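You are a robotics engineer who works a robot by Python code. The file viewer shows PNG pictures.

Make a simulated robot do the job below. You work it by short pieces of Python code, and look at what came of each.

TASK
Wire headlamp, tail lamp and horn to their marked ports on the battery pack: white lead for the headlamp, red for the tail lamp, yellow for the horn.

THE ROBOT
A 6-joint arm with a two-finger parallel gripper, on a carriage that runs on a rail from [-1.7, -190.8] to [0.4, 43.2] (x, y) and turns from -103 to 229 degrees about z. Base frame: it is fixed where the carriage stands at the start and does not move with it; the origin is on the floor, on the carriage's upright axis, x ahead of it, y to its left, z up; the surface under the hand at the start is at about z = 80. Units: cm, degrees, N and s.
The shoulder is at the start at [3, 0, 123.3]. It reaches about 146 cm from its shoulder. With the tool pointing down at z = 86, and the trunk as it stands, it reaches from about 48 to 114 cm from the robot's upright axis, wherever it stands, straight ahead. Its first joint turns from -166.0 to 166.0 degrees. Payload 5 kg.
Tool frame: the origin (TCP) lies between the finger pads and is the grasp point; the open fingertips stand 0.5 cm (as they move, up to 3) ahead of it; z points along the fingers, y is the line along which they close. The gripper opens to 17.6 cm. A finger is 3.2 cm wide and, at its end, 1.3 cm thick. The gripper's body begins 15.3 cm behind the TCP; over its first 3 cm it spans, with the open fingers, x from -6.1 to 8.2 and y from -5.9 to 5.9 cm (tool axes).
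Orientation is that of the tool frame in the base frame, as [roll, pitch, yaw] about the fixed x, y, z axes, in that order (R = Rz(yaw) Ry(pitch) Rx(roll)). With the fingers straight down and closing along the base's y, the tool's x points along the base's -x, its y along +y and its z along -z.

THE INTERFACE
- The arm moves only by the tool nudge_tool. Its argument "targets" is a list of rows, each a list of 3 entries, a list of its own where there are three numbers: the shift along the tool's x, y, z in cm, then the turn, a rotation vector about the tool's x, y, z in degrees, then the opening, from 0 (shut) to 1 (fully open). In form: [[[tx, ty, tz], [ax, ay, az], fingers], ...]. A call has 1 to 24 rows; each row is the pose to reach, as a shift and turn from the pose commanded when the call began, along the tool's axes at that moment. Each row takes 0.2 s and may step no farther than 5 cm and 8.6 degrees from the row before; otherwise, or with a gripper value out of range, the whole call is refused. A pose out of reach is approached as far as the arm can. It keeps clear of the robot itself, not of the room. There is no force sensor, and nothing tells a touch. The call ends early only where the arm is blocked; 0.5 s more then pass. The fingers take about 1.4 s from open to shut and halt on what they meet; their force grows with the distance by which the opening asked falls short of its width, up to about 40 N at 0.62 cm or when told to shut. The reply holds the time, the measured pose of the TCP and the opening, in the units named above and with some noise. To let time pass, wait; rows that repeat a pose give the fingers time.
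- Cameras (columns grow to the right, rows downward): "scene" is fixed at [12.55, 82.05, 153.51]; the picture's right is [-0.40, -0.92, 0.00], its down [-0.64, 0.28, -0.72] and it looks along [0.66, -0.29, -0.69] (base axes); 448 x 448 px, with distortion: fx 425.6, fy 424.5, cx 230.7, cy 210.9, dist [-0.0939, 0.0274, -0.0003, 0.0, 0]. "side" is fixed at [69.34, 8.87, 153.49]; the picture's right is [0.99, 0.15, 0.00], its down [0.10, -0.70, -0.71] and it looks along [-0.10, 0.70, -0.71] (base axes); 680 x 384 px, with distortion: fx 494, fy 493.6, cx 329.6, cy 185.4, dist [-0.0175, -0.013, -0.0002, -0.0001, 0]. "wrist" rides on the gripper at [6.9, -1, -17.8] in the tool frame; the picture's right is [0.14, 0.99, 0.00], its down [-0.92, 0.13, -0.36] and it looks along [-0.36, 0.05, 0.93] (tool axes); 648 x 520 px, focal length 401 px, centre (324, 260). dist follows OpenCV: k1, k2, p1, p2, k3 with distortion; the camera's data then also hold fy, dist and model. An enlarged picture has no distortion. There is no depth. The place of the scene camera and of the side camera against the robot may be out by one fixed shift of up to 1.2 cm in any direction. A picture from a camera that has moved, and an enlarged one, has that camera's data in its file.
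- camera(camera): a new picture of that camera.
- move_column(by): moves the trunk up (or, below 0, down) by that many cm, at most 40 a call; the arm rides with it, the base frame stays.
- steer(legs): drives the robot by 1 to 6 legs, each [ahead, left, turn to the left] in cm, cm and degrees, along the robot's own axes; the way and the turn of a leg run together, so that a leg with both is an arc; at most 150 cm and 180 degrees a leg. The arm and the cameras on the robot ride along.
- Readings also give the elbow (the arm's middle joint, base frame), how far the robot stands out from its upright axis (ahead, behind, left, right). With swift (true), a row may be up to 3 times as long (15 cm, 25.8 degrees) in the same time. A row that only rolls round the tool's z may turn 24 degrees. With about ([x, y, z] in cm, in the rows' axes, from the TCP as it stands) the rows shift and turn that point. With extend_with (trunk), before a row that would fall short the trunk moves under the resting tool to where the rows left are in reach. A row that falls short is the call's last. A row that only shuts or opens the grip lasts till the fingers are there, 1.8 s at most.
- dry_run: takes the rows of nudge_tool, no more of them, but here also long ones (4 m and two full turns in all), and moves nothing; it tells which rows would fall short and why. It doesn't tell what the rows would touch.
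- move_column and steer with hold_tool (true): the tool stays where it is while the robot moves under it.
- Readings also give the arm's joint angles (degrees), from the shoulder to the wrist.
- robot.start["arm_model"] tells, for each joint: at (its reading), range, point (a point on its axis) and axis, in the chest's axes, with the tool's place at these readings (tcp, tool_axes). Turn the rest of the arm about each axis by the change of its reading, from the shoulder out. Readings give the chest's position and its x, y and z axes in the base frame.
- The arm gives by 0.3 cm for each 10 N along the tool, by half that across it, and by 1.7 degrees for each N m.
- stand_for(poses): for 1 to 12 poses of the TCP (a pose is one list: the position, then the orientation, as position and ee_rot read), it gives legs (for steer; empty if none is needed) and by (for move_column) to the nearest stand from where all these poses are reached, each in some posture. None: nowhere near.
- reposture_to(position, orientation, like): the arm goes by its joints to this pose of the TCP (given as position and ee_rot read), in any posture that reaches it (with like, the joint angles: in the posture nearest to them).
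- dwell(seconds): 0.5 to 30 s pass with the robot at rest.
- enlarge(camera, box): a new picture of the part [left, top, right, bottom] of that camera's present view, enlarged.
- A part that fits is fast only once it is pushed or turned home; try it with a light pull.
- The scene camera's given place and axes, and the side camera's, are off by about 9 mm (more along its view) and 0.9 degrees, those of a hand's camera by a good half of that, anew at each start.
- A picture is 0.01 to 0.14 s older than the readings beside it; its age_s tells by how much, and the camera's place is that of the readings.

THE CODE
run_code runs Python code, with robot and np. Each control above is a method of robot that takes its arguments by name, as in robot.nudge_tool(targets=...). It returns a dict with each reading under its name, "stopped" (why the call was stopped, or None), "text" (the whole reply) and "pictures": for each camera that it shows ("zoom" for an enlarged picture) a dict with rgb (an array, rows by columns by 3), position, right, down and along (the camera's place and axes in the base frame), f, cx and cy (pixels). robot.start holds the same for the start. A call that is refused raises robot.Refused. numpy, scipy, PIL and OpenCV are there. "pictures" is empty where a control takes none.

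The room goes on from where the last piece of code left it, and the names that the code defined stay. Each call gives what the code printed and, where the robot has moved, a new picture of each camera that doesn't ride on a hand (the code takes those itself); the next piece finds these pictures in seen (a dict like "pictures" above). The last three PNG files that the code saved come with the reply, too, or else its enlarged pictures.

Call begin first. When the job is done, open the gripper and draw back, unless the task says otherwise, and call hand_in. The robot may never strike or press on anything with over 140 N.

Request:
begin()

```text
The code runs in /workdir/runs/start0.
t: 0.0
position: [61.01, 53.03, 108.92]
ee_rot: [-180.0, 0.0, -180.0]
finger_gap: 17.6
joint angles: [-42.4, 36.7, 0.0, 98.8, 0.0, 44.5, 42.4]
elbow: [34.07, 28.69, 172.81]
trunk travel left (down, up): [-20.0, 15.0]
robot x, y, heading: [0.03, -0.1, -0.0]
stands out: [68.3, 24.7, 66.4, 213.9]
chest position: [-0.03, 0.08, 123.18]
chest axes: [[1.0, 0.0, 0.0], [0.0, 1.0, 0.0], [0.0, 0.0, 1.0]]
at 0 s; pictures: scene, side
```

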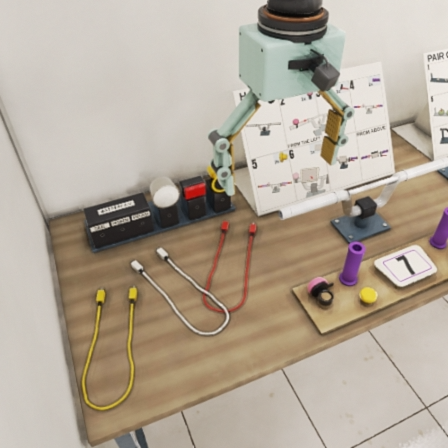

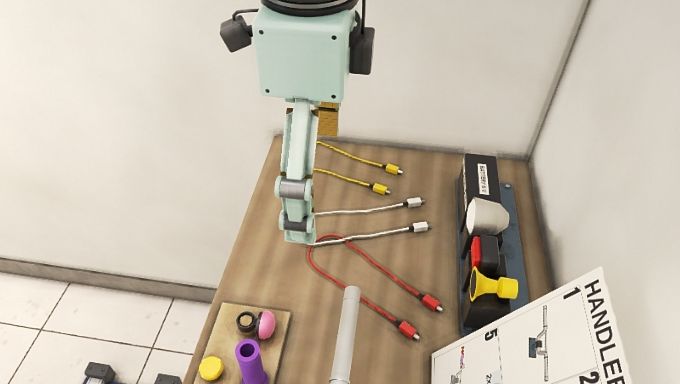

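```python
import cv2, json
from PIL import Image
print({k:v for k,v in robot.start.items() if k not in ('pictures',)})
def save(p,name):
    Image.fromarray(p['rgb']).save(name)
r=robot.enlarge(camera='scene',box=[70,150,250,270]); save(r['pictures']['zoom'],'a.png'); print(r['text'])
r=robot.enlarge(camera='side',box=[340,120,560,360]); save(r['pictures']['zoom'],'b.png')
r=robot.camera(camera='wrist'); save(r['pictures']['wrist'],'c.png')
print({k:v for k,v in r['pictures']['wrist'].items() if k!='rgb'})
```

```text
{'stopped': None, 'text': 't: 0.0\nposition: [61.01, 53.03, 108.92]\nee_rot: [-180.0, 0.0, -180.0]\nfinger_gap: 17.6\njoint angles: [-42.4, 36.7, 0.0, 98.8, 0.0, 44.5, 42.4]\nelbow: [34.07, 28.69, 172.81]\ntrunk travel left (down, up): [-20.0, 15.0]\nrobot x, y, heading: [0.03, -0.1, -0.0]\nstands out: [68.3, 24.7, 66.4, 213.9]\nchest position: [-0.03, 0.08, 123.18]\nchest axes: [[1.0, 0.0, 0.0], [0.0, 1.0, 0.0], [0.0, 0.0, 1.0]]', 't': 0.0, 'position': [61.01, 53.03, 108.92], 'ee_rot': [-180.0, 0.0, -180.0], 'finger_gap': 17.6, 'joint angles': [-42.4, 36.7, 0.0, 98.8, 0.0, 44.5, 42.4], 'elbow': [34.07, 28.69, 172.81], 'trunk travel left (down, up)': [-20.0, 15.0], 'robot x, y, heading': [0.03, -0.1, -0.0], 'stands out': [68.3, 24.7, 66.4, 213.9], 'chest position': [-0.03, 0.08, 123.18], 'chest axes': [[1.0, 0.0, 0.0], [0.0, 1.0, 0.0], [0.0, 0.0, 1.0]], 'arm_model': {'at': [-42.37, 36.68, 0.0, 98.82, 0.0, 44.5, 42.36], 'range': [[-164.0, 164.0], [-84.0, 118.0], [0.0, 0.0], [2.0, 147.0], [-164.0, 164.0], [-115.0, 115.0], [-172.0, 172.0]], 'point': [[3.0, 0.0, -17.8], [3.0, 0.0, 0.0], [11.6, 7.85, 15.63], [34.34, 28.58, 49.41], [44.51, 37.86, 41.82], [61.07, 52.96, 19.01], [61.07, 52.96, 12.01]], 'axis': [[0.0, 0.0, -1.0], [-0.6739, 0.7389, 0.0], [0.0, 0.0,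 0.0], [-0.6739, 0.7389, 0.0], [0.5179, 0.4723, -0.7132], [-0.6739, 0.7388, 0.0], [0.0001, 0.0, -1.0]], 'slides': [False, False, False, False, False, False, False], 'tcp': [61.07, 52.96, -14.29], 'tool_axes': [[-1.0, -0.0001, -0.0001], [-0.0001, 1.0, 0.0], [0.0001, 0.0, -1.0]]}}
2.46 times; it has an f, cx and cy of its own
{'position': array([ 54.08,  52.16, 126.92]), 'right': array([-1.384e-01,  9.904e-01,  7.000e-04]), 'down': array([0.9228, 0.1287, 0.363 ]), 'along': array([ 0.3594,  0.0508, -0.9318]), 'f': 401.1, 'cx': 324.0, 'cy': 260.0, 'age_s': 0.024}
at 0 s; pictures: a.png, b.png, c.png
```

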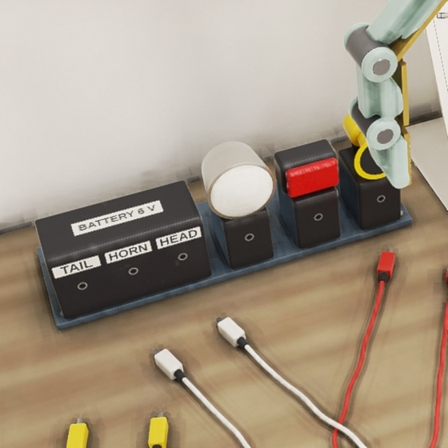

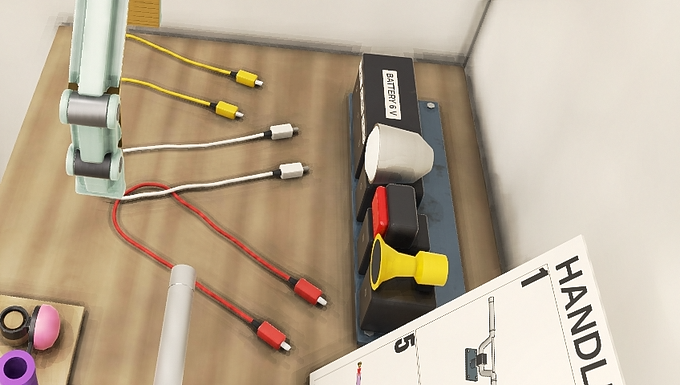

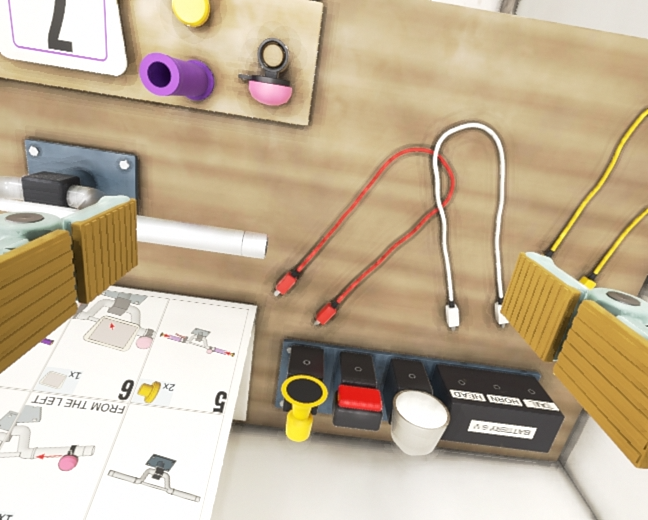

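```python
from scipy.spatial.transform import Rotation as Rot
np.set_printoptions(precision=2,suppress=True,linewidth=150)
def ray(p,u,v):
    x=(u-p['cx'])/p['f']; y=(v-p['cy'])/p.get('fy',p['f'])
    if p.get('dist') is not None:
        K=np.array([[p['f'],0,p['cx']],[0,p.get('fy',p['f']),p['cy']],[0,0,1]])
        x,y=cv2.undistortPoints(np.array([[[u,v]]],float),K,np.array(p['dist'],float))[0,0]
    d=np.array(p['along'])+x*np.array(p['right'])+y*np.array(p['down'])
    return np.array(p['position'],float),d/np.linalg.norm(d)
def onz(p,u,v,z):
    o,d=ray(p,u,v); return o+d*(z-o[2])/d[2]
def proj(p,X):
    d=np.array(X,float)-p['position']
    z=d@p['along']
    return np.array([p['cx']+p['f']*(d@p['right'])/z,p['cy']+p.get('fy',p['f'])*(d@p['down'])/z])
def tri(obs):
    A=np.zeros((3,3));b=np.zeros(3)
    rs=[ray(p,u,v) for p,u,v in obs]
    for o,d in rs:
        M=np.eye(3)-np.outer(d,d);A+=M;b+=M@o
    X=np.linalg.solve(A,b)
    return X,[round(float(np.linalg.norm(np.cross(X-o,d))),3) for o,d in rs]
W0=r['pictures']['wrist']
for n,(u,v) in dict(red1=(287,282),red2=(327,312),w1=(452,315),w2=(500,311),y1=(588,283),bc1=(282,341),bc2=(540,374),wall=(450,447),corner=(560,460),sign=(256,305),redloop=(420,148),wloop=(475,124)).items():
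    print(n,onz(W0,u,v,80.6))
r=robot.enlarge(camera='wrist',box=[260,260,580,480]); save(r['pictures']['zoom'],'a.png'); Z0=r['pictures']['zoom']
print({k:v for k,v in Z0.items() if k!='rgb'},Z0['rgb'].shape)
r=robot.enlarge(camera='side',box=[370,150,480,250]); save(r['pictures']['zoom'],'b.png')
r=robot.enlarge(camera='side',box=[380,240,530,350]); save(r['pictures']['zoom'],'c.png')
print({k:{a:b for a,b in v.items() if a!='rgb'} for k,v in robot.start['pictures'].items()})
```

```text
red1 [75.55 50.46 80.6 ]
red2 [79.11 56.08 80.6 ]
w1 [77.29 72.36 80.6 ]
w2 [75.85 78.41 80.6 ]
y1 [70.42 88.28 80.6 ]
bc1 [84.31 50.71 80.6 ]
bc2 [84.68 86.87 80.6 ]
wall [99.42 77.8  80.6 ]
corner [99.64 95.23 80.6 ]
sign [79.36 46.82 80.6 ]
redloop [57.16 63.46 80.6 ]
wloop [53.83 68.85 80.6 ]
{'position': array([ 54.08,  52.16, 126.92]), 'right': array([-0.14,  0.99,  0.  ]), 'down': array([0.92, 0.13, 0.36]), 'along': array([ 0.36,  0.05, -0.93]), 'f': 812.2, 'cx': 129.6, 'cy': 37.2, 'age_s': 0.024} (520, 648, 3)
{'scene': {'position': array([ 12.55,  82.05, 153.51]), 'right': array([-0.4 , -0.92,  0.  ]), 'down': array([-0.64,  0.28, -0.72]), 'along': array([ 0.66, -0.29, -0.69]), 'f': 425.6, 'cx': 230.7, 'cy': 210.9, 'fy': 424.5, 'dist': array([-0.09,  0.03, -0.  ,  0.  ,  0.  ]), 'model': 'radial', 'age_s': 0.077}, 'wrist': {'position': array([ 54.08,  52.16, 126.92]), 'right': array([-0.14,  0.99,  0.  ]), 'down': array([0.92, 0.13, 0.36]), 'along': array([ 0.36,  0.05, -0.93]), 'f': 401.1, 'cx': 324.0, 'cy': 260.0, 'age_s': 0.024}, 'side': {'position': array([ 69.34,   8.87, 153.49]), 'right': array([0.99, 0.15, 0.  ]), 'down': array([ 0.1 , -0.7 , -0.71]), 'along': array([-0.1 ,  0.7 , -0.71]), 'f': 494.0, 'cx': 329.6, 'cy': 185.4, 'fy': 493.6, 'dist': array([-0.02, -0.01,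 -0.  , -0.  ,  0.  ]), 'model': 'radial', 'age_s': 0.095}}
at 0 s; pictures: a.png, b.png, c.png
```

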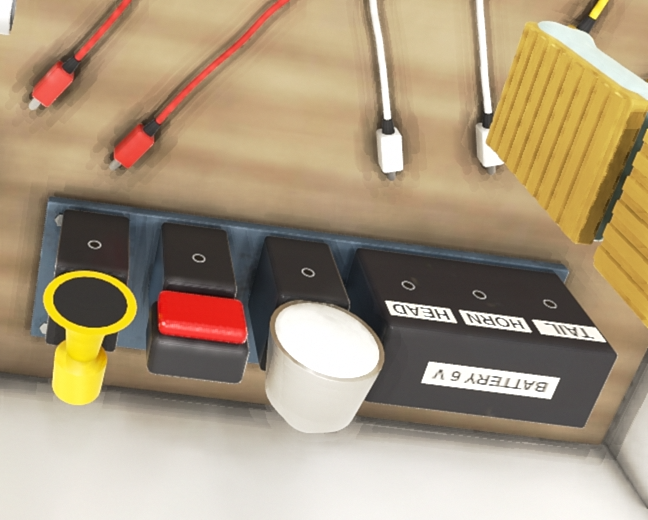

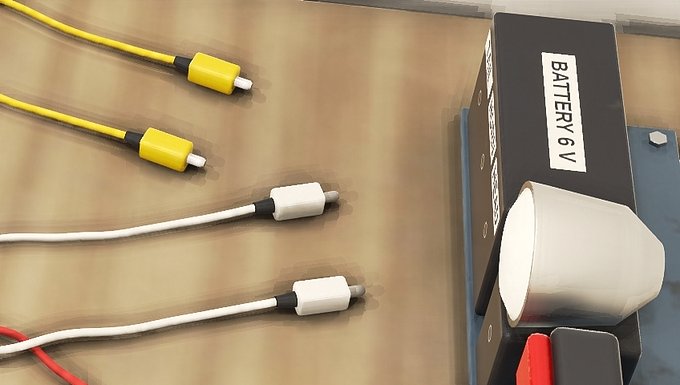

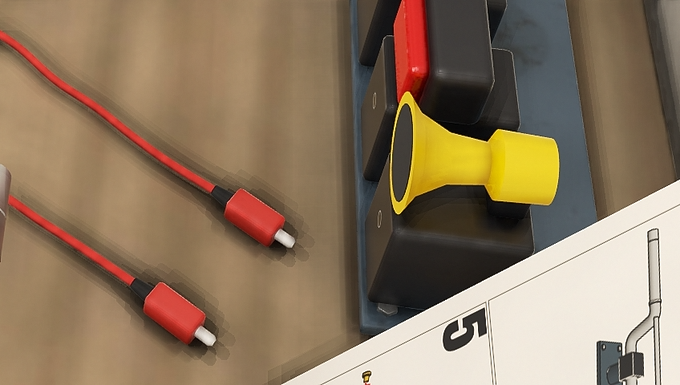

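```python
def Rof(e): return Rot.from_euler('xyz',e,degrees=True).as_matrix()
R0=np.diag([-1.,1,-1])
def RT(yaw=0,tilt=0,roll=0):
    # yaw about base z; tilt>0: the fingers point forward (+x), hand leans back
    return (Rot.from_euler('z',yaw,degrees=True)*Rot.from_euler('x',roll,degrees=True)*Rot.from_euler('y',-tilt,degrees=True)).as_matrix()@R0
class S: pass
S.P=np.array(robot.start['position']); S.R=R0.copy(); S.g=1.0; S.last=robot.start
def show(r):
    print('t',r['t'],'pos',r['position'],'rot',r['ee_rot'],'gap',r['finger_gap'],'cmd',S.P,'stop',r['stopped'],'J',r['joint angles'])
def rows_to(P,R,g,step,astep,P0,R0_,g0):
    P=np.array(P,float)
    rv=Rot.from_matrix(R0_.T@R).as_rotvec()
    n=max(1,int(np.ceil(np.linalg.norm(P-P0)/step-1e-6)),int(np.ceil(np.degrees(np.linalg.norm(rv))/astep-1e-6)))
    return [(P0+(P-P0)*i/n,R0_@Rot.from_rotvec(rv*i/n).as_matrix(),g) for i in range(1,n+1)]
def run(poses,quiet=False):
    r=None
    while poses:
        ch,poses=poses[:24],poses[24:]
        rows=[[list(map(float,S.R.T@(P-S.P))),list(map(float,np.degrees(Rot.from_matrix(S.R.T@R).as_rotvec()))),float(g)] for P,R,g in ch]
        r=robot.nudge_tool(targets=rows); S.last=r
        S.P,S.R,S.g=ch[-1][0].copy(),ch[-1][1].copy(),ch[-1][2]
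        if r['stopped']:
            print('STOPPED',r['text']); S.P=np.array(r['position']); S.R=Rof(r['ee_rot']); break
    if not quiet: show(r)
    return r
def goto(P=None,R=None,g=None,step=3,astep=6,quiet=False):
    P=S.P if P is None else P; R=S.R if R is None else R; g=S.g if g is None else g
    return run(rows_to(P,R,g,step,astep,S.P,S.R,S.g),quiet)
def grip(cm): return goto(g=float(np.clip(cm/17.6,0,1)))
PICS={}
def shot(name,cam='wrist',box=None,file=None):
    r=robot.camera(camera=cam) if box is None else robot.enlarge(camera=cam,box=[int(round(b)) for b in box])
    p=dict(r['pictures'][cam if box is None else 'zoom'])
    p['tcp']=np.array(r.get('position',S.last['position'])); p['rot']=r.get('ee_rot',S.last['ee_rot']); p['cam']=cam; p['cP']=S.P.copy(); p['cR']=S.R.copy()
    PICS[name]=p
    if file: save(p,file)
    return p
r=robot.camera(camera='wrist'); print(r.keys(), r['text'])
grip(0)
for i in range(4):
    r=robot.dwell(seconds=0.5); print(r['position'],r['ee_rot'],r['finger_gap'])
shot('w_closed',file='a.png')
shot('s_closed','side',[200,80,420,300],'b.png')
shot('c_closed','scene',[190,40,390,240],'c.png')
```

```text
dict_keys(['stopped', 'text', 'taken', 'pictures']) taken
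t 1.6 pos [61.02, 53.04, 108.94] rot [-180.0, 0.0, -180.0] gap 0.0 cmd [ 61.01  53.03 108.92] stop None J [-42.4, 36.7, 0.0, 98.8, 0.0, 44.5, 42.3]
[61.02, 53.04, 108.94] [-180.0, 0.0, -180.0] 0.0
[61.02, 53.04, 108.94] [-180.0, 0.0, -180.0] 0.0
[61.02, 53.04, 108.94] [-180.0, 0.0, -180.0] 0.0
[61.02, 53.04, 108.94] [-180.0, 0.0, -180.0] 0.0
at 4 s; pictures: scene, side, a.png, b.png, c.png
```

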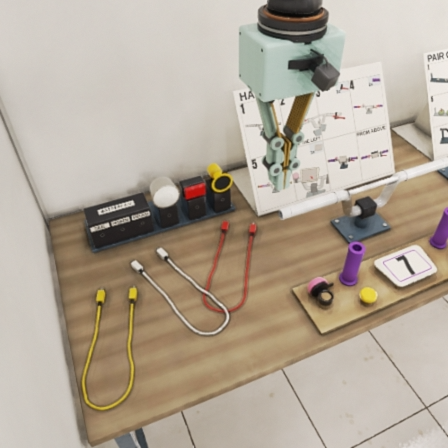

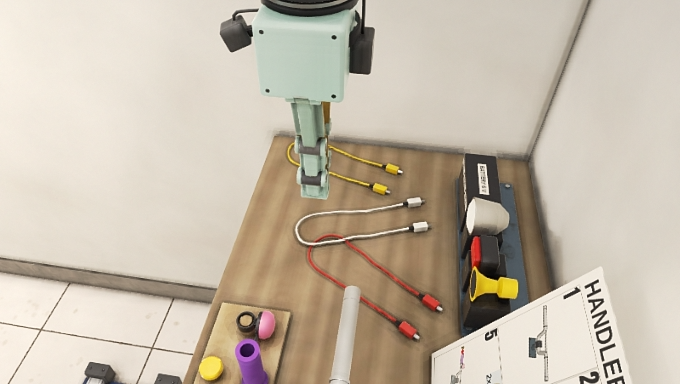

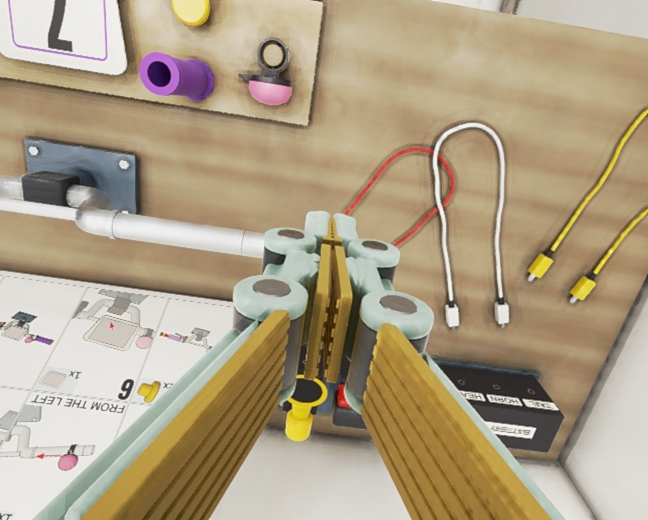

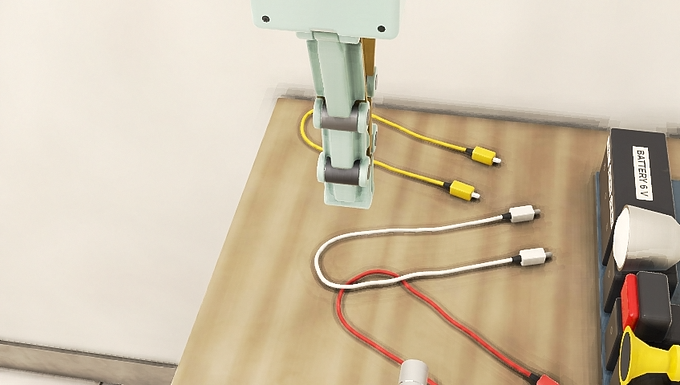

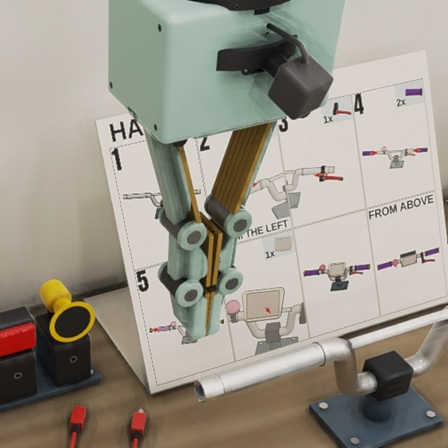

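```python
SD=robot.start['pictures']['side']; SC=robot.start['pictures']['scene']; WC=PICS['w_closed']
print('bar end',tri([(SD,352,290),(W0,266,246),(SC,282,213)]))
print('sign top corner',tri([(SD,602,267),(SC,234,91)]))
print('sign bottom corner',tri([(SD,432,354),(SC,258,216),(W0,256,305)]))
print('horn mouth',tri([(SD,473,284),(SC,223,182),(W0,304,391)]))
print('head lens',tri([(SD,470,216),(SC,167,194),(W0,421,410)]))
print('horn socket',tri([(Z0,94,244),(SC,223,203)]))
print('head socket',tri([(Z0,307,272),(SC,170.2,245.5-0)]))
s=PICS['s_closed']
for uv in [(325,203),(369,208)]:
    o,d=ray(s,*uv); print('tip',o+d*(53.03-1.3-o[1])/d[1])
o,d=ray(WC,331,212); print('tip wrist',o+d*(61.02-1.6-o[0])/d[0])
goto([64,68,106],g=0.6)
shot('A0',file='a.png')
```

```text
bar end (array([66.3 , 48.17, 92.88]), [0.533, 0.575, 1.061])
sign top corner (array([ 94.86,  45.96, 106.44]), [0.982, 0.982])
sign bottom corner (array([79.41, 46.51, 79.87]), [0.769, 1.155, 0.388])
horn mouth (array([84.16, 53.76, 89.76]), [0.693, 1.169, 0.503])
head lens (array([84.31, 67.14, 90.57]), [0.569, 1.003, 0.486])
horn socket (array([84.12, 53.72, 83.17]), [1.136, 1.136])
head socket (array([85.37, 68.78, 76.9 ]), [3.978, 3.978])
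tip [ 59.37  51.73 107.91]
tip [ 62.64  51.73 107.87]
tip wrist [ 59.42  53.31 105.87]
t 5.2 pos [64.09, 67.67, 106.03] rot [-179.8, -0.4, -179.9] gap 10.59 cmd [ 64.  68. 106.] stop None J [-48.0, 47.7, 0.0, 78.9, 0.1, 53.8, 48.0]
at 5 s; pictures: scene, side, a.png
```

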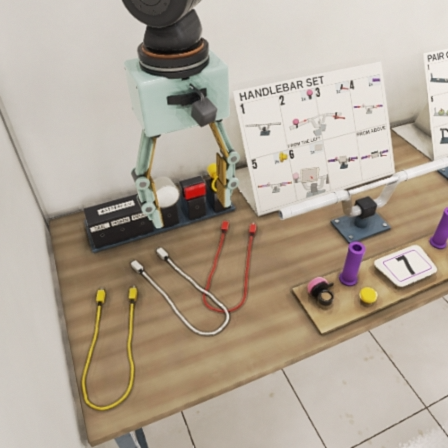

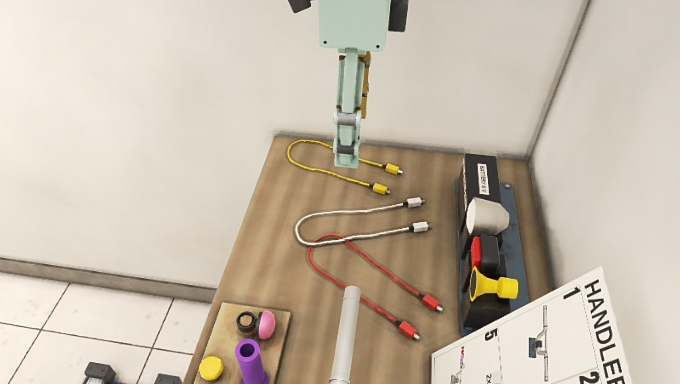

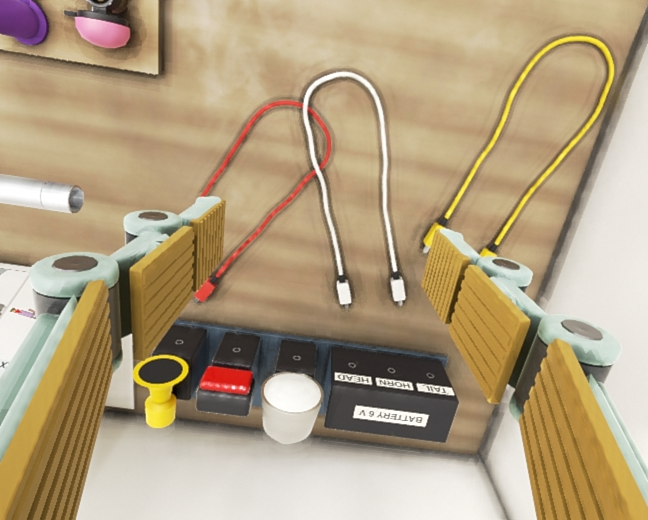

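```python
def settle(t=0.5):
    r=robot.dwell(seconds=t); S.last=r; return r
def shot(name,cam='wrist',box=None,file=None):
    r=robot.camera(camera=cam) if box is None else robot.enlarge(camera=cam,box=[int(round(b)) for b in box])
    p=dict(r['pictures'][cam if box is None else 'zoom'])
    p['tcp']=np.array(S.last['position']); p['rot']=S.last['ee_rot']; p['cam']=cam; p['cP']=S.P.copy(); p['cR']=S.R.copy(); p['gap']=S.last['finger_gap']
    PICS[name]=p
    if file: save(p,file)
    return p
show(settle()); show(settle())
A0=shot('A0')
print({k:v for k,v in A0.items() if k!='rgb'})
names=['horn','tail','head','bHEAD','bHORN','bTAIL']
z0=[(94,244),(198,258),(307,272),(408,286),(479,294),(549,304)]
a0=[(179,342),(237,350),(297,358),(353,365),(392,370),(430,376)]
SOCK={}
for n,a,b in zip(names,z0,a0):
    X,e=tri([(Z0,*a),(A0,*b)]); SOCK[n]=X; print(n,X,e)
goto([70,69,95],RT(0,30),g=1.0); show(settle(1))
shot('B0',file='a.png')
```

```text
t 5.7 pos [64.12, 67.68, 106.04] rot [179.8, -0.1, -180.0] gap 10.59 cmd [ 64.  68. 106.] stop None J [-47.9, 47.4, 0.0, 79.4, 0.3, 53.0, 47.8]
t 6.2 pos [64.12, 67.67, 106.04] rot [179.8, -0.1, -180.0] gap 10.59 cmd [ 64.  68. 106.] stop None J [-47.9, 47.4, 0.0, 79.5, 0.3, 53.0, 47.8]
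{'position': array([ 57.06,  66.79, 123.94]), 'right': array([-0.14,  0.99,  0.  ]), 'down': array([0.92, 0.13, 0.36]), 'along': array([ 0.36,  0.06, -0.93]), 'f': 401.1, 'cx': 324.0, 'cy': 260.0, 'age_s': 0.024, 'tcp': array([ 64.12,  67.67, 106.04]), 'rot': [179.8, -0.1, -180.0], 'cam': 'wrist', 'cP': array([ 64.,  68., 106.]), 'cR': array([[-1.,  0.,  0.],
       [ 0.,  1.,  0.],
       [ 0.,  0., -1.]]), 'gap': 10.59}
horn [84.28 54.18 84.75] [0.029, 0.029]
tail [84.51 60.75 84.64] [0.042, 0.042]
head [84.58 67.71 84.71] [0.062, 0.062]
bHEAD [84.76 74.31 84.64] [0.022, 0.022]
bHORN [84.79 78.98 84.62] [0.058, 0.058]
bTAIL [84.84 83.53 84.82] [0.093, 0.093]
t 7.6 pos [70.08, 68.62, 95.08] rot [-179.8, 29.7, 179.9] gap 17.59 cmd [70. 69. 95.] stop None J [-53.6, 52.4, 0.0, 91.7, -55.5, 29.1, 101.7]
t 8.6 pos [70.17, 68.68, 95.06] rot [-179.8, 30.0, -180.0] gap 17.59 cmd [70. 69. 95.] stop None J [-53.8, 52.3, 0.0, 91.8, -56.3, 29.1, 102.5]
at 9 s; pictures: scene, side, a.png
```

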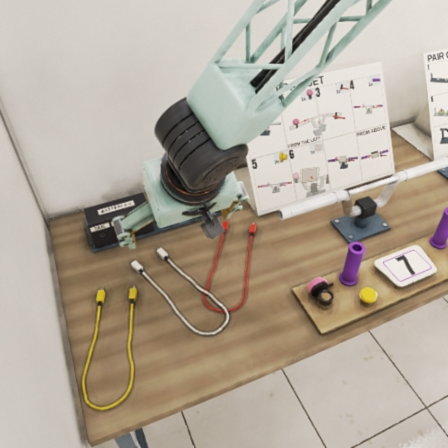

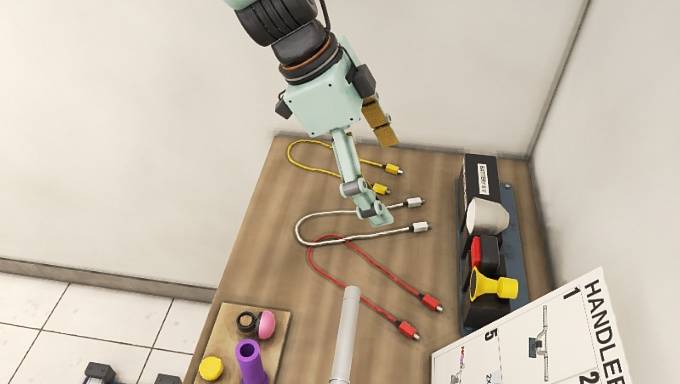

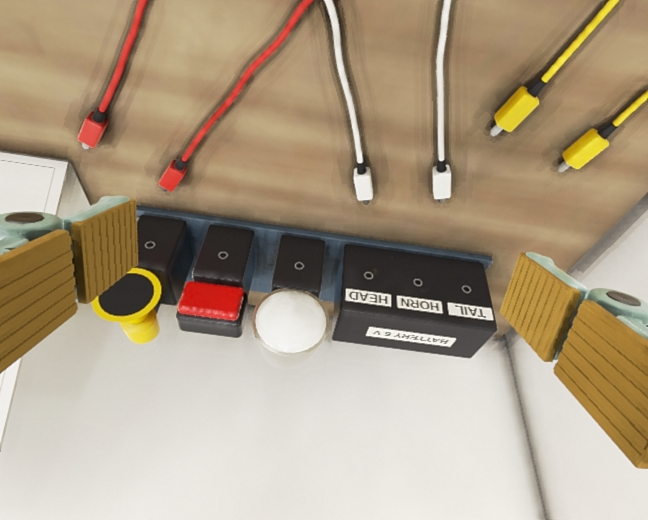

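```python
B0=PICS['B0']
def zoomat(name,X,base,half=54,cam='wrist',file=None):
    u,v=proj(base,X); H,W=base['rgb'].shape[:2]; hw=half; hh=half*H/W
    u=np.clip(u,hw,W-hw); v=np.clip(v,hh,H-hh)
    return shot(name,cam,[u-hw,v-hh,u+hw,v+hh],file)
for n in names: print(n,proj(B0,SOCK[n]))
p=zoomat('t1',SOCK['bHORN'],B0,70,file='a.png')
p=zoomat('t2',SOCK['head'],B0,54,file='b.png')
p=shot('t3','wrist',[345,140,465,236],'c.png')
```

```text
horn [152.35 247.52]
tail [226.12 257.76]
head [301.73 268.72]
bHEAD [372.01 278.36]
bHORN [420.9  284.83]
bTAIL [468.21 292.93]
at 9 s; pictures: a.png, b.png, c.png
```

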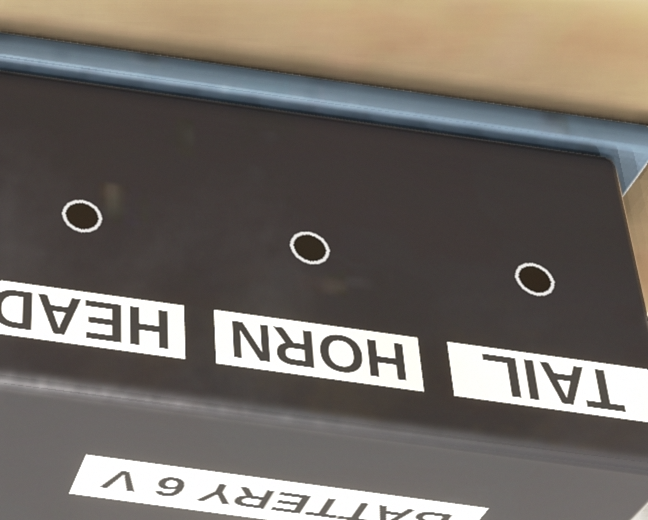

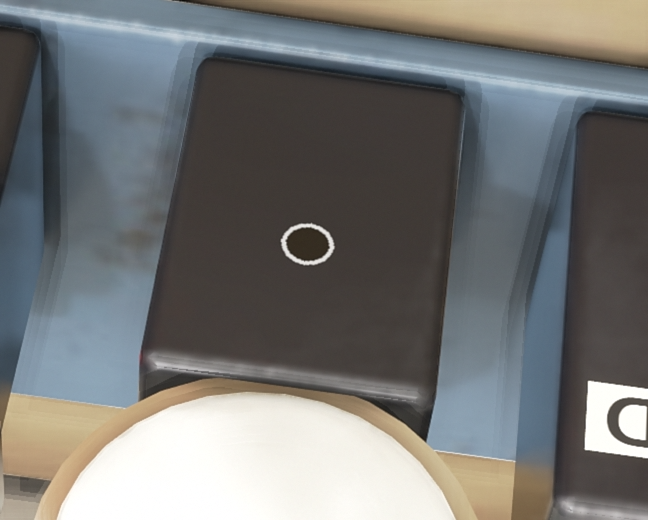

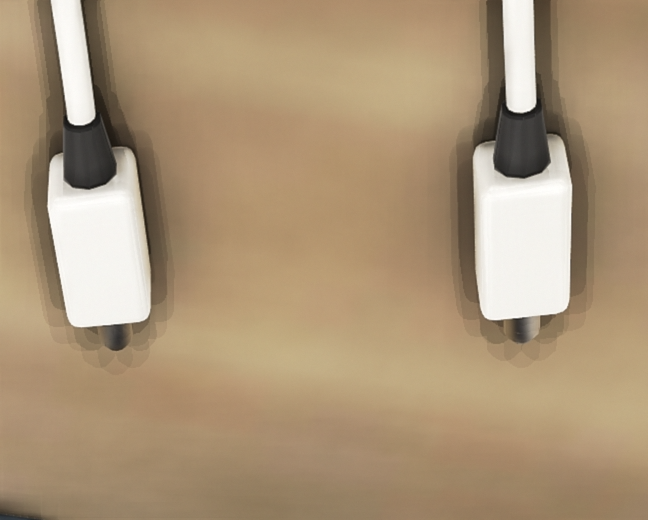

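```python
def find_ring(p,X,rad=0.41,search=3.0):
    uv=proj(p,X); dist=(np.array(X)-p['position'])@p['along']; rp=rad*p['f']/dist
    g=p['rgb'].astype(float).mean(2); H,W=g.shape
    m=int(rp*(1.5+search)); u,v=int(uv[0]),int(uv[1])
    x0,x1,y0,y1=max(0,u-m),min(W,u+m),max(0,v-m),min(H,v+m)
    if x1-x0<5 or y1-y0<5: return None
    sub=g[y0:y1,x0:x1]; bg=np.percentile(sub,30)
    best=None
    for thr in (70,50,35,25):
        n,lab,st,cen=cv2.connectedComponentsWithStats((sub>bg+thr).astype(np.uint8))
        for i in range(1,n):
            x,y,w,h,a=st[i]
            if x==0 or y==0 or x+w>=sub.shape[1] or y+h>=sub.shape[0]: continue
            if not(1.6*rp<max(w,h)<2.7*rp) or a<12: continue
            ys,xs=np.nonzero(lab==i)
            el=cv2.fitEllipse(np.c_[xs,ys].astype(np.float32))
            c=np.array(el[0]); 
            if np.linalg.norm(c-[x+w/2-.5,y+h/2-.5])>0.15*rp+1: continue
            if lab[int(round(c[1])),int(round(c[0]))]==i: continue
            c=c+[x0,y0]; d=np.linalg.norm(c-uv)
            if best is None or d<best[0]: best=(d,c,el)
        if best: break
    return None if best is None else best[1]+0.5
OBS=[]
def collect(tag,which=names):
    settle(0.7)
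    b=shot(tag); out={}
    for n in which:
        u,v=proj(b,SOCK[n])
        if not(10<u<638 and 10<v<510): continue
        p=zoomat(tag+n,SOCK[n],b,54)
        c=find_ring(p,SOCK[n])
        if c is not None:
            OBS.append((tag,n,tag+n,c)); out[n]=np.round(c-proj(p,SOCK[n]),1).tolist()
    print(tag,S.last['position'],S.last['ee_rot'],out)
collect('B0')
goto([76,70,94],RT(0,15),quiet=True); collect('B1'); save(PICS['B1']['rgb'] if False else PICS['B1'],'a.png')
goto([77,68,101],RT(0,0),quiet=True); collect('B2'); save(PICS['B2'],'b.png')
goto([72,75,98],RT(-25,10),quiet=True); collect('B3'); save(PICS['B3'],'c.png')
```

```text
B0 [70.16, 68.68, 95.06] [-179.8, 30.0, -180.0] {'horn': [-13.3, -15.1], 'tail': [-17.5, -15.2], 'head': [-14.0, -17.0], 'bHEAD': [-19.0, -16.9], 'bHORN': [-17.1, -14.5], 'bTAIL': [-9.3, -22.3]}
B1 [76.14, 69.83, 94.27] [179.9, 15.1, -179.9] {'horn': [9.4, 31.3], 'tail': [-25.0, -17.6], 'head': [-18.8, -18.4], 'bHEAD': [-22.5, -20.7], 'bHORN': [-18.6, -17.5], 'bTAIL': [-9.6, -24.1]}
B2 [77.18, 68.02, 101.2] [179.9, 0.4, -179.8] {'horn': [-10.2, -15.2], 'tail': [-13.2, -21.5], 'head': [-11.0, -20.9], 'bHEAD': [-16.6, -25.1], 'bHORN': [-15.4, -22.7], 'bTAIL': [-11.1, -25.9]}
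B3 [72.21, 74.89, 98.21] [179.9, 10.0, 155.2] {'horn': [-6.3, -11.2], 'tail': [-16.3, -11.3], 'head': [-16.8, -11.6], 'bHEAD': [-28.7, -10.0], 'bHORN': [-29.9, -7.1], 'bTAIL': [-25.9, -14.3]}
at 15 s; pictures: scene, side, a.png, b.png, c.png
```

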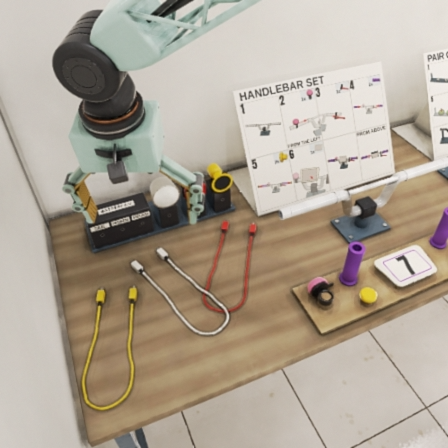

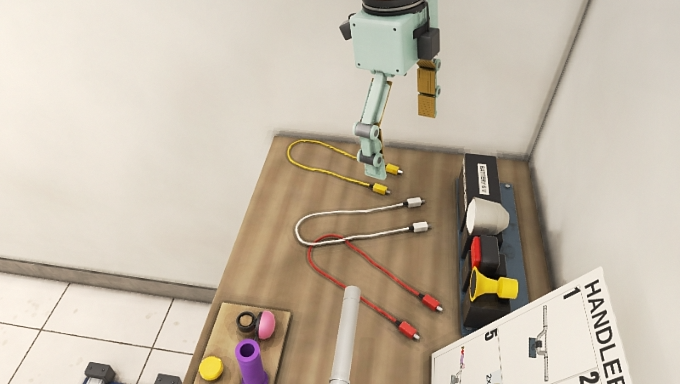

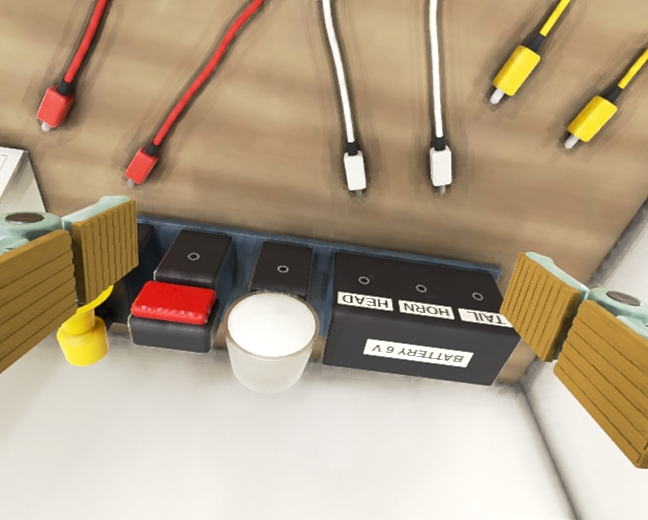

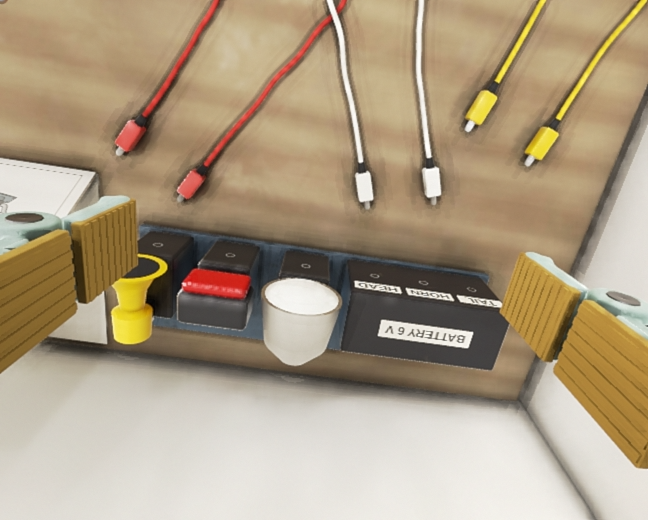

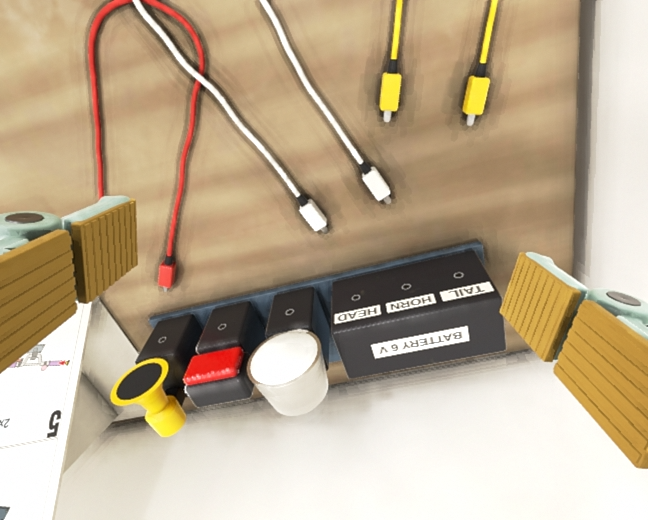

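```python
OBS=[o for o in OBS if not(o[0]=='B1' and o[1]=='horn')]
goto([72,76,103],RT(-65,5),quiet=True); collect('B4'); save(PICS['B4'],'a.png')
goto([72,67,102],RT(30,5),quiet=True); collect('B5')
goto([72,68,104],RT(65,5),quiet=True); collect('B6'); save(PICS['B6'],'b.png')
goto([70,70,100],RT(0,10),quiet=True); collect('B7')
goto([76,70,89],RT(0,35),quiet=True); collect('B8'); save(PICS['B8'],'c.png')
```

```text
B4 [72.13, 75.94, 103.17] [179.8, 5.0, 115.1] {'horn': [9.5, 7.5], 'tail': [1.6, 11.1], 'head': [1.7, 11.5], 'bHEAD': [-8.5, 19.5], 'bHORN': [-8.7, 23.5], 'bTAIL': [-8.4, 16.8]}
B5 [72.06, 66.86, 102.11] [180.0, 4.8, -150.2] {'horn': [-14.0, -29.6], 'tail': [-9.7, -32.0], 'head': [-5.5, -29.3], 'bHEAD': [-6.2, -32.2], 'bHORN': [-5.2, -29.0], 'bTAIL': [-0.0, -30.5]}
B6 [71.91, 67.9, 104.14] [-179.9, 5.0, -114.9] {'horn': [-7.7, -63.5], 'tail': [2.0, -57.1], 'head': [5.2, -48.6], 'bHEAD': [7.9, -49.8], 'bHORN': [7.3, -45.8], 'bTAIL': [11.1, -44.0]}
B7 [69.98, 69.9, 100.1] [-179.9, 10.0, -180.0] {'horn': [-15.7, -9.6], 'tail': [-18.5, -12.6], 'head': [-14.9, -13.1], 'bHEAD': [-19.8, -14.9], 'bHORN': [-18.3, -12.4], 'bTAIL': [-12.0, -17.5]}
B8 [76.1, 69.9, 88.95] [-179.9, 35.0, -179.7] {'horn': [-96.8, -17.0], 'tail': [-22.6, -21.6], 'head': [-14.9, -23.1], 'bHEAD': [-18.2, -20.8], 'bHORN': [-13.1, -16.9], 'bTAIL': [-0.3, -27.2]}
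at 30 s; pictures: scene, side, a.png, b.png, c.png
```

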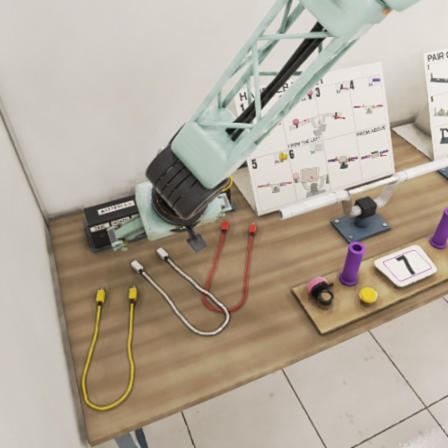

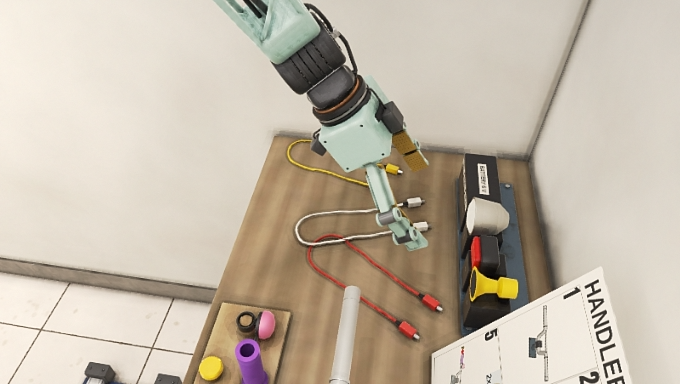

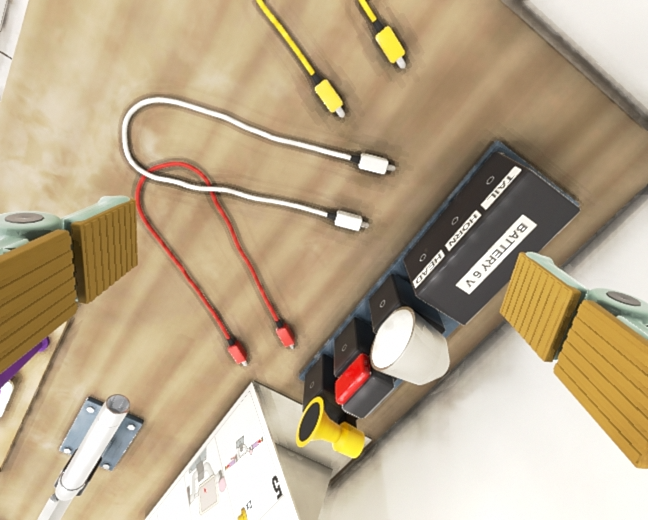

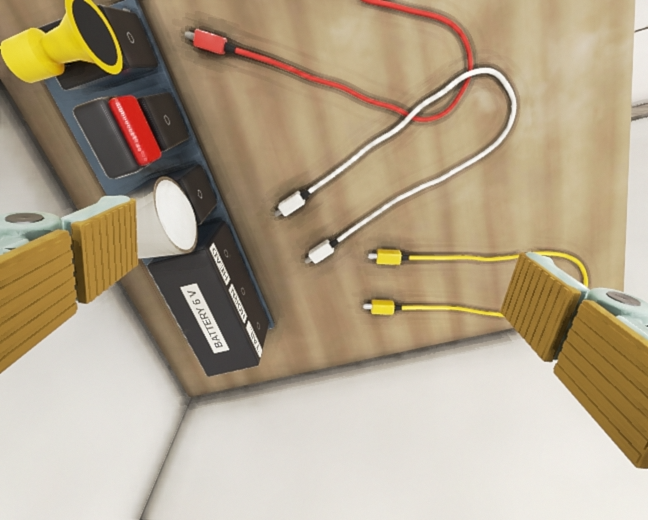

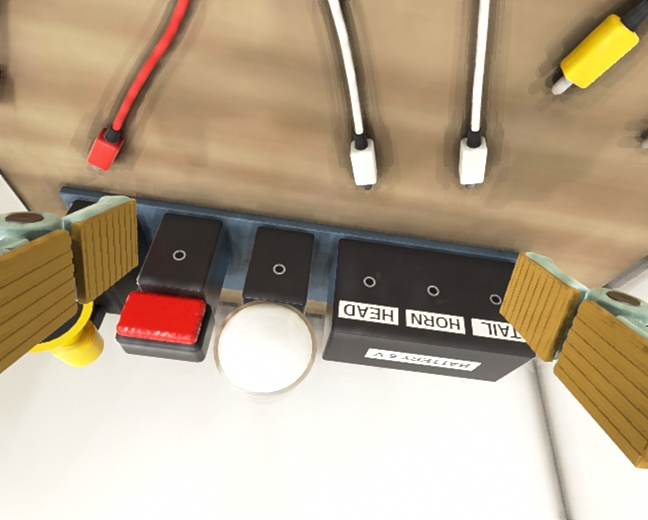

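```python
from scipy.optimize import least_squares
OBS=[o for o in OBS if not(o[0]=='B8' and o[1]=='horn')]
def camR(p): 
    M=np.array([p['right'],p['down'],p['along']]).T
    U,_,Vt=np.linalg.svd(M); return U@Vt
def fix(p,c):
    q=dict(p); R=camR(p); R2=R@Rot.from_rotvec(np.radians(c[3:6])).as_matrix()
    q['position']=np.array(p['position'])+R@c[:3]; q['right'],q['down'],q['along']=R2.T
    if len(c)>6: q['f']=p['f']*(1+c[6]/100)
    return q
def res(x):
    c=x[:6]; X=dict(zip(names,x[6:].reshape(-1,3))); o=[]
    for tag,n,pn,uv in OBS: o+=list(proj(fix(PICS[pn],c),X[n])-uv)
    return np.r_[o,c[:3]/0.5,c[3:6]/0.5]
x0=np.r_[np.zeros(6),np.array([SOCK[n] for n in names]).ravel()]
sol=least_squares(res,x0,loss='soft_l1',f_scale=2)
CAL=sol.x[:6]; print(CAL); 
for n,X in zip(names,sol.x[6:].reshape(-1,3)): print(n,np.round(X,3)); SOCK[n]=X
rr=res(sol.x)[:-6].reshape(-1,2); print('rms',rr.std())
for t in sorted(set(o[0] for o in OBS)): print(t,[np.round(rr[i],1).tolist() for i,o in enumerate(OBS) if o[0]==t])
for t in ['B0','B1','B4','B8']:
    p=PICS[t]; R=Rof(p['rot']); print(R.T@(p['position']-p['tcp']), (R.T@camR(p)).T.ravel())
```

```text
[-0.31  0.11  0.51 -0.08 -0.01 -0.32]
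horn [84.42 53.86 84.69]
tail [84.45 60.35 84.72]
head [84.48 67.24 84.73]
bHEAD [84.52 73.62 84.74]
bHORN [84.55 78.22 84.73]
bTAIL [84.58 82.82 84.74]
rms 2.6834288156550303
B0 [[2.2, -2.5], [2.4, -1.3], [2.2, -0.8], [1.9, -0.5], [1.8, -0.3], [1.7, -0.1]]
B1 [[3.9, -3.5], [3.3, -3.4], [2.3, -3.3], [1.5, -3.4], [0.6, -3.4]]
B2 [[-2.0, 1.8], [-0.7, 1.6], [0.2, 0.9], [0.5, 0.6], [0.8, 0.4], [1.2, 0.2]]
B3 [[-1.0, 9.3], [0.6, 8.3], [2.1, 6.9], [3.6, 5.6], [4.9, 4.6], [6.0, 3.6]]
B4 [[-1.0, 1.8], [-1.1, 1.6], [-1.5, 1.0], [-1.5, 0.5], [-1.4, -0.0], [-1.4, -0.6]]
B5 [[-1.3, -0.8], [-1.8, -1.0], [-2.2, -1.5], [-2.8, -1.9], [-3.1, -2.0], [-3.1, -2.0]]
B6 [[0.7, 2.1], [-0.2, 0.9], [-0.7, 0.1], [-1.0, 0.2], [-1.1, 0.5], [-1.0, 1.2]]
B7 [[3.2, -2.6], [2.7, -2.6], [1.7, -2.9], [0.8, -3.3], [0.2, -3.7], [-0.4, -3.9]]
B8 [[-3.6, 1.1], [-3.7, 1.6], [-4.1, 1.6], [-4.5, 1.5], [-5.0, 1.5]]
[  6.93  -0.83 -17.95] [ 0.14  0.99 -0.   -0.92  0.13 -0.36 -0.36  0.05  0.93]
[  7.03  -0.9  -17.8 ] [ 0.14  0.99  0.   -0.92  0.13 -0.36 -0.36  0.05  0.93]
[  7.01  -0.93 -17.76] [ 0.14  0.99  0.   -0.92  0.13 -0.36 -0.36  0.05  0.93]
[  6.9   -0.76 -17.94] [ 0.14  0.99  0.   -0.92  0.13 -0.36 -0.36  0.05  0.93]
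at 30 s; pictures: none, as the robot has not moved
```

```python
tags=sorted(set(o[0] for o in OBS))
L=[];Rs=[]
for t in tags+['A0','w_closed']:
    p=PICS[t]; R=Rof(p['rot']); L.append(R.T@(p['position']-p['tcp'])); Rs.append(R.T@camR(p))
    print(t,np.round(L[-1],3),np.round(Rot.from_matrix(Rs[0].T@Rs[-1]).as_rotvec(degrees=True),2), 'tcp-cmd',p['tcp']-p['cP'], np.round(Rot.from_matrix(R@p['cR'].T).as_rotvec(degrees=True),2))
Lm=np.mean(L,0); Rm=Rot.from_matrix(np.array(Rs)).mean().as_matrix(); print(Lm,Rm)
def alt(p,mode):
    q=dict(p)
    P,R=(p['tcp'],Rof(p['rot'])) if mode==1 else (p['cP'],p['cR'])
    q['position']=P+R@Lm; q['right'],q['down'],q['along']=(R@Rm).T; return q
for mode in (1,2):
    def res2(x):
        c=x[:6]; X=dict(zip(names,x[6:].reshape(-1,3))); o=[]
        for tag,n,pn,uv in OBS: o+=list(proj(fix(alt(PICS[pn],mode),c),X[n])-uv)
        return np.r_[o,c[:3]/0.5,c[3:6]/0.5]
    s2=least_squares(res2,x0,loss='soft_l1',f_scale=2); print(mode,s2.x[:6],res2(s2.x)[:-6].std(),s2.x[6:9],s2.x[-3:])
for n in ['B8','B8tail','B8head','B8bHEAD']: print(n,PICS[n]['position'],np.round(PICS[n]['along'],4).tolist())
```

```text
B0 [  6.93  -0.83 -17.95] [0. 0. 0.] tcp-cmd [ 0.16 -0.32  0.06] [-0.17 -0.   -0.1 ]
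B1 [  7.03  -0.9  -17.8 ] [-0.03 -0.03 -0.04] tcp-cmd [ 0.14 -0.17  0.27] [ 0.1  -0.1   0.13]
B2 [  6.96  -0.8  -17.75] [ 0.11 -0.07  0.12] tcp-cmd [0.18 0.02 0.2 ] [ 0.1 -0.4  0.2]
B3 [  7.01  -0.99 -17.71] [-0.02  0.05  0.15] tcp-cmd [ 0.21 -0.11  0.21] [ 0.09 -0.04  0.22]
B4 [  7.01  -0.94 -17.76] [ 0.02 -0.03 -0.06] tcp-cmd [ 0.13 -0.06  0.17] [ 0.08 -0.18  0.12]
B5 [  6.97  -0.89 -17.93] [-0.06  0.13 -0.17] tcp-cmd [ 0.06 -0.14  0.11] [-0.1   0.17 -0.2 ]
B6 [  6.82  -0.99 -17.95] [0.02 0.08 0.11] tcp-cmd [-0.09 -0.1   0.14] [-0.04 -0.09  0.09]
B7 [  6.97  -0.91 -17.94] [-0.08 -0.02  0.04] tcp-cmd [-0.02 -0.1   0.1 ] [-0.1   0.   -0.02]
B8 [  6.9   -0.76 -17.94] [ 0.17 -0.06  0.08] tcp-cmd [ 0.1  -0.1  -0.05] [-0.08 -0.    0.24]
A0 [  7.09  -0.82 -17.89] [-0.13  0.07 -0.03] tcp-cmd [ 0.12 -0.33  0.04] [ 0.2  0.1 -0. ]
w_closed [  6.94  -0.88 -18.  ] [-0.11  0.04 -0.01] tcp-cmd [0.01 0.01 0.02] [-0. -0.  0.]
[  6.97  -0.88 -17.87] [[ 0.14 -0.92 -0.36]
 [ 0.99  0.13  0.05]
 [-0.   -0.36  0.93]]
1 [-0.27 -0.22  0.38 -0.44 -0.27 -0.52] 2.160486254860591 [84.52 53.58 84.56] [84.7  82.87 84.43]
2 [ 0.09  0.44  0.89  0.18 -0.47 -1.  ] 6.2423495486693525 [84.36 54.35 84.95] [84.22 82.78 84.94]
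B8 [60.16 69.09 99.69] [0.8264, 0.0516, -0.5606]
B8tail [60.16 69.09 99.69] [0.8264, 0.0516, -0.5606]
B8head [60.16 69.09 99.69] [0.8264, 0.0516, -0.5606]
B8bHEAD [60.16 69.09 99.69] [0.8264, 0.0516, -0.5606]
at 30 s; pictures: none, as the robot has not moved
```

```python
def toolcam(p,c=None):
    c=CAL if c is None else c
    q=dict(p); q['position']=Lm.copy(); q['right'],q['down'],q['along']=Rm.T
    return fix(q,c)
def onplane(p,u,v,ax,val):
    o,d=ray(p,u,v); return o+d*(val-o[ax])/d[ax]
print(toolcam(PICS['B8'])['position'])
goto([74,73,92],RT(0,0),quiet=True); settle(0.7)
b=shot('C0')
shot('fl','wrist',[60,180,168,300],'a.png'); shot('fr','wrist',[480,235,600,370],'b.png')
grip(2.6); show(settle(0.7))
shot('C1',file='c.png')
```

```text
[  6.64  -1.14 -17.44]
t 33.9 pos [74.09, 72.93, 92.06] rot [-180.0, -0.2, -179.9] gap 2.56 cmd [74. 73. 92.] stop None J [-45.7, 63.9, 0.0, 60.0, 0.1, 56.2, 45.6]
t 34.5 pos [74.09, 72.93, 92.06] rot [-180.0, -0.2, -179.9] gap 2.56 cmd [74. 73. 92.] stop None J [-45.7, 63.9, 0.0, 60.0, 0.1, 56.2, 45.6]
at 35 s; pictures: scene, side, a.png, b.png, c.png
```

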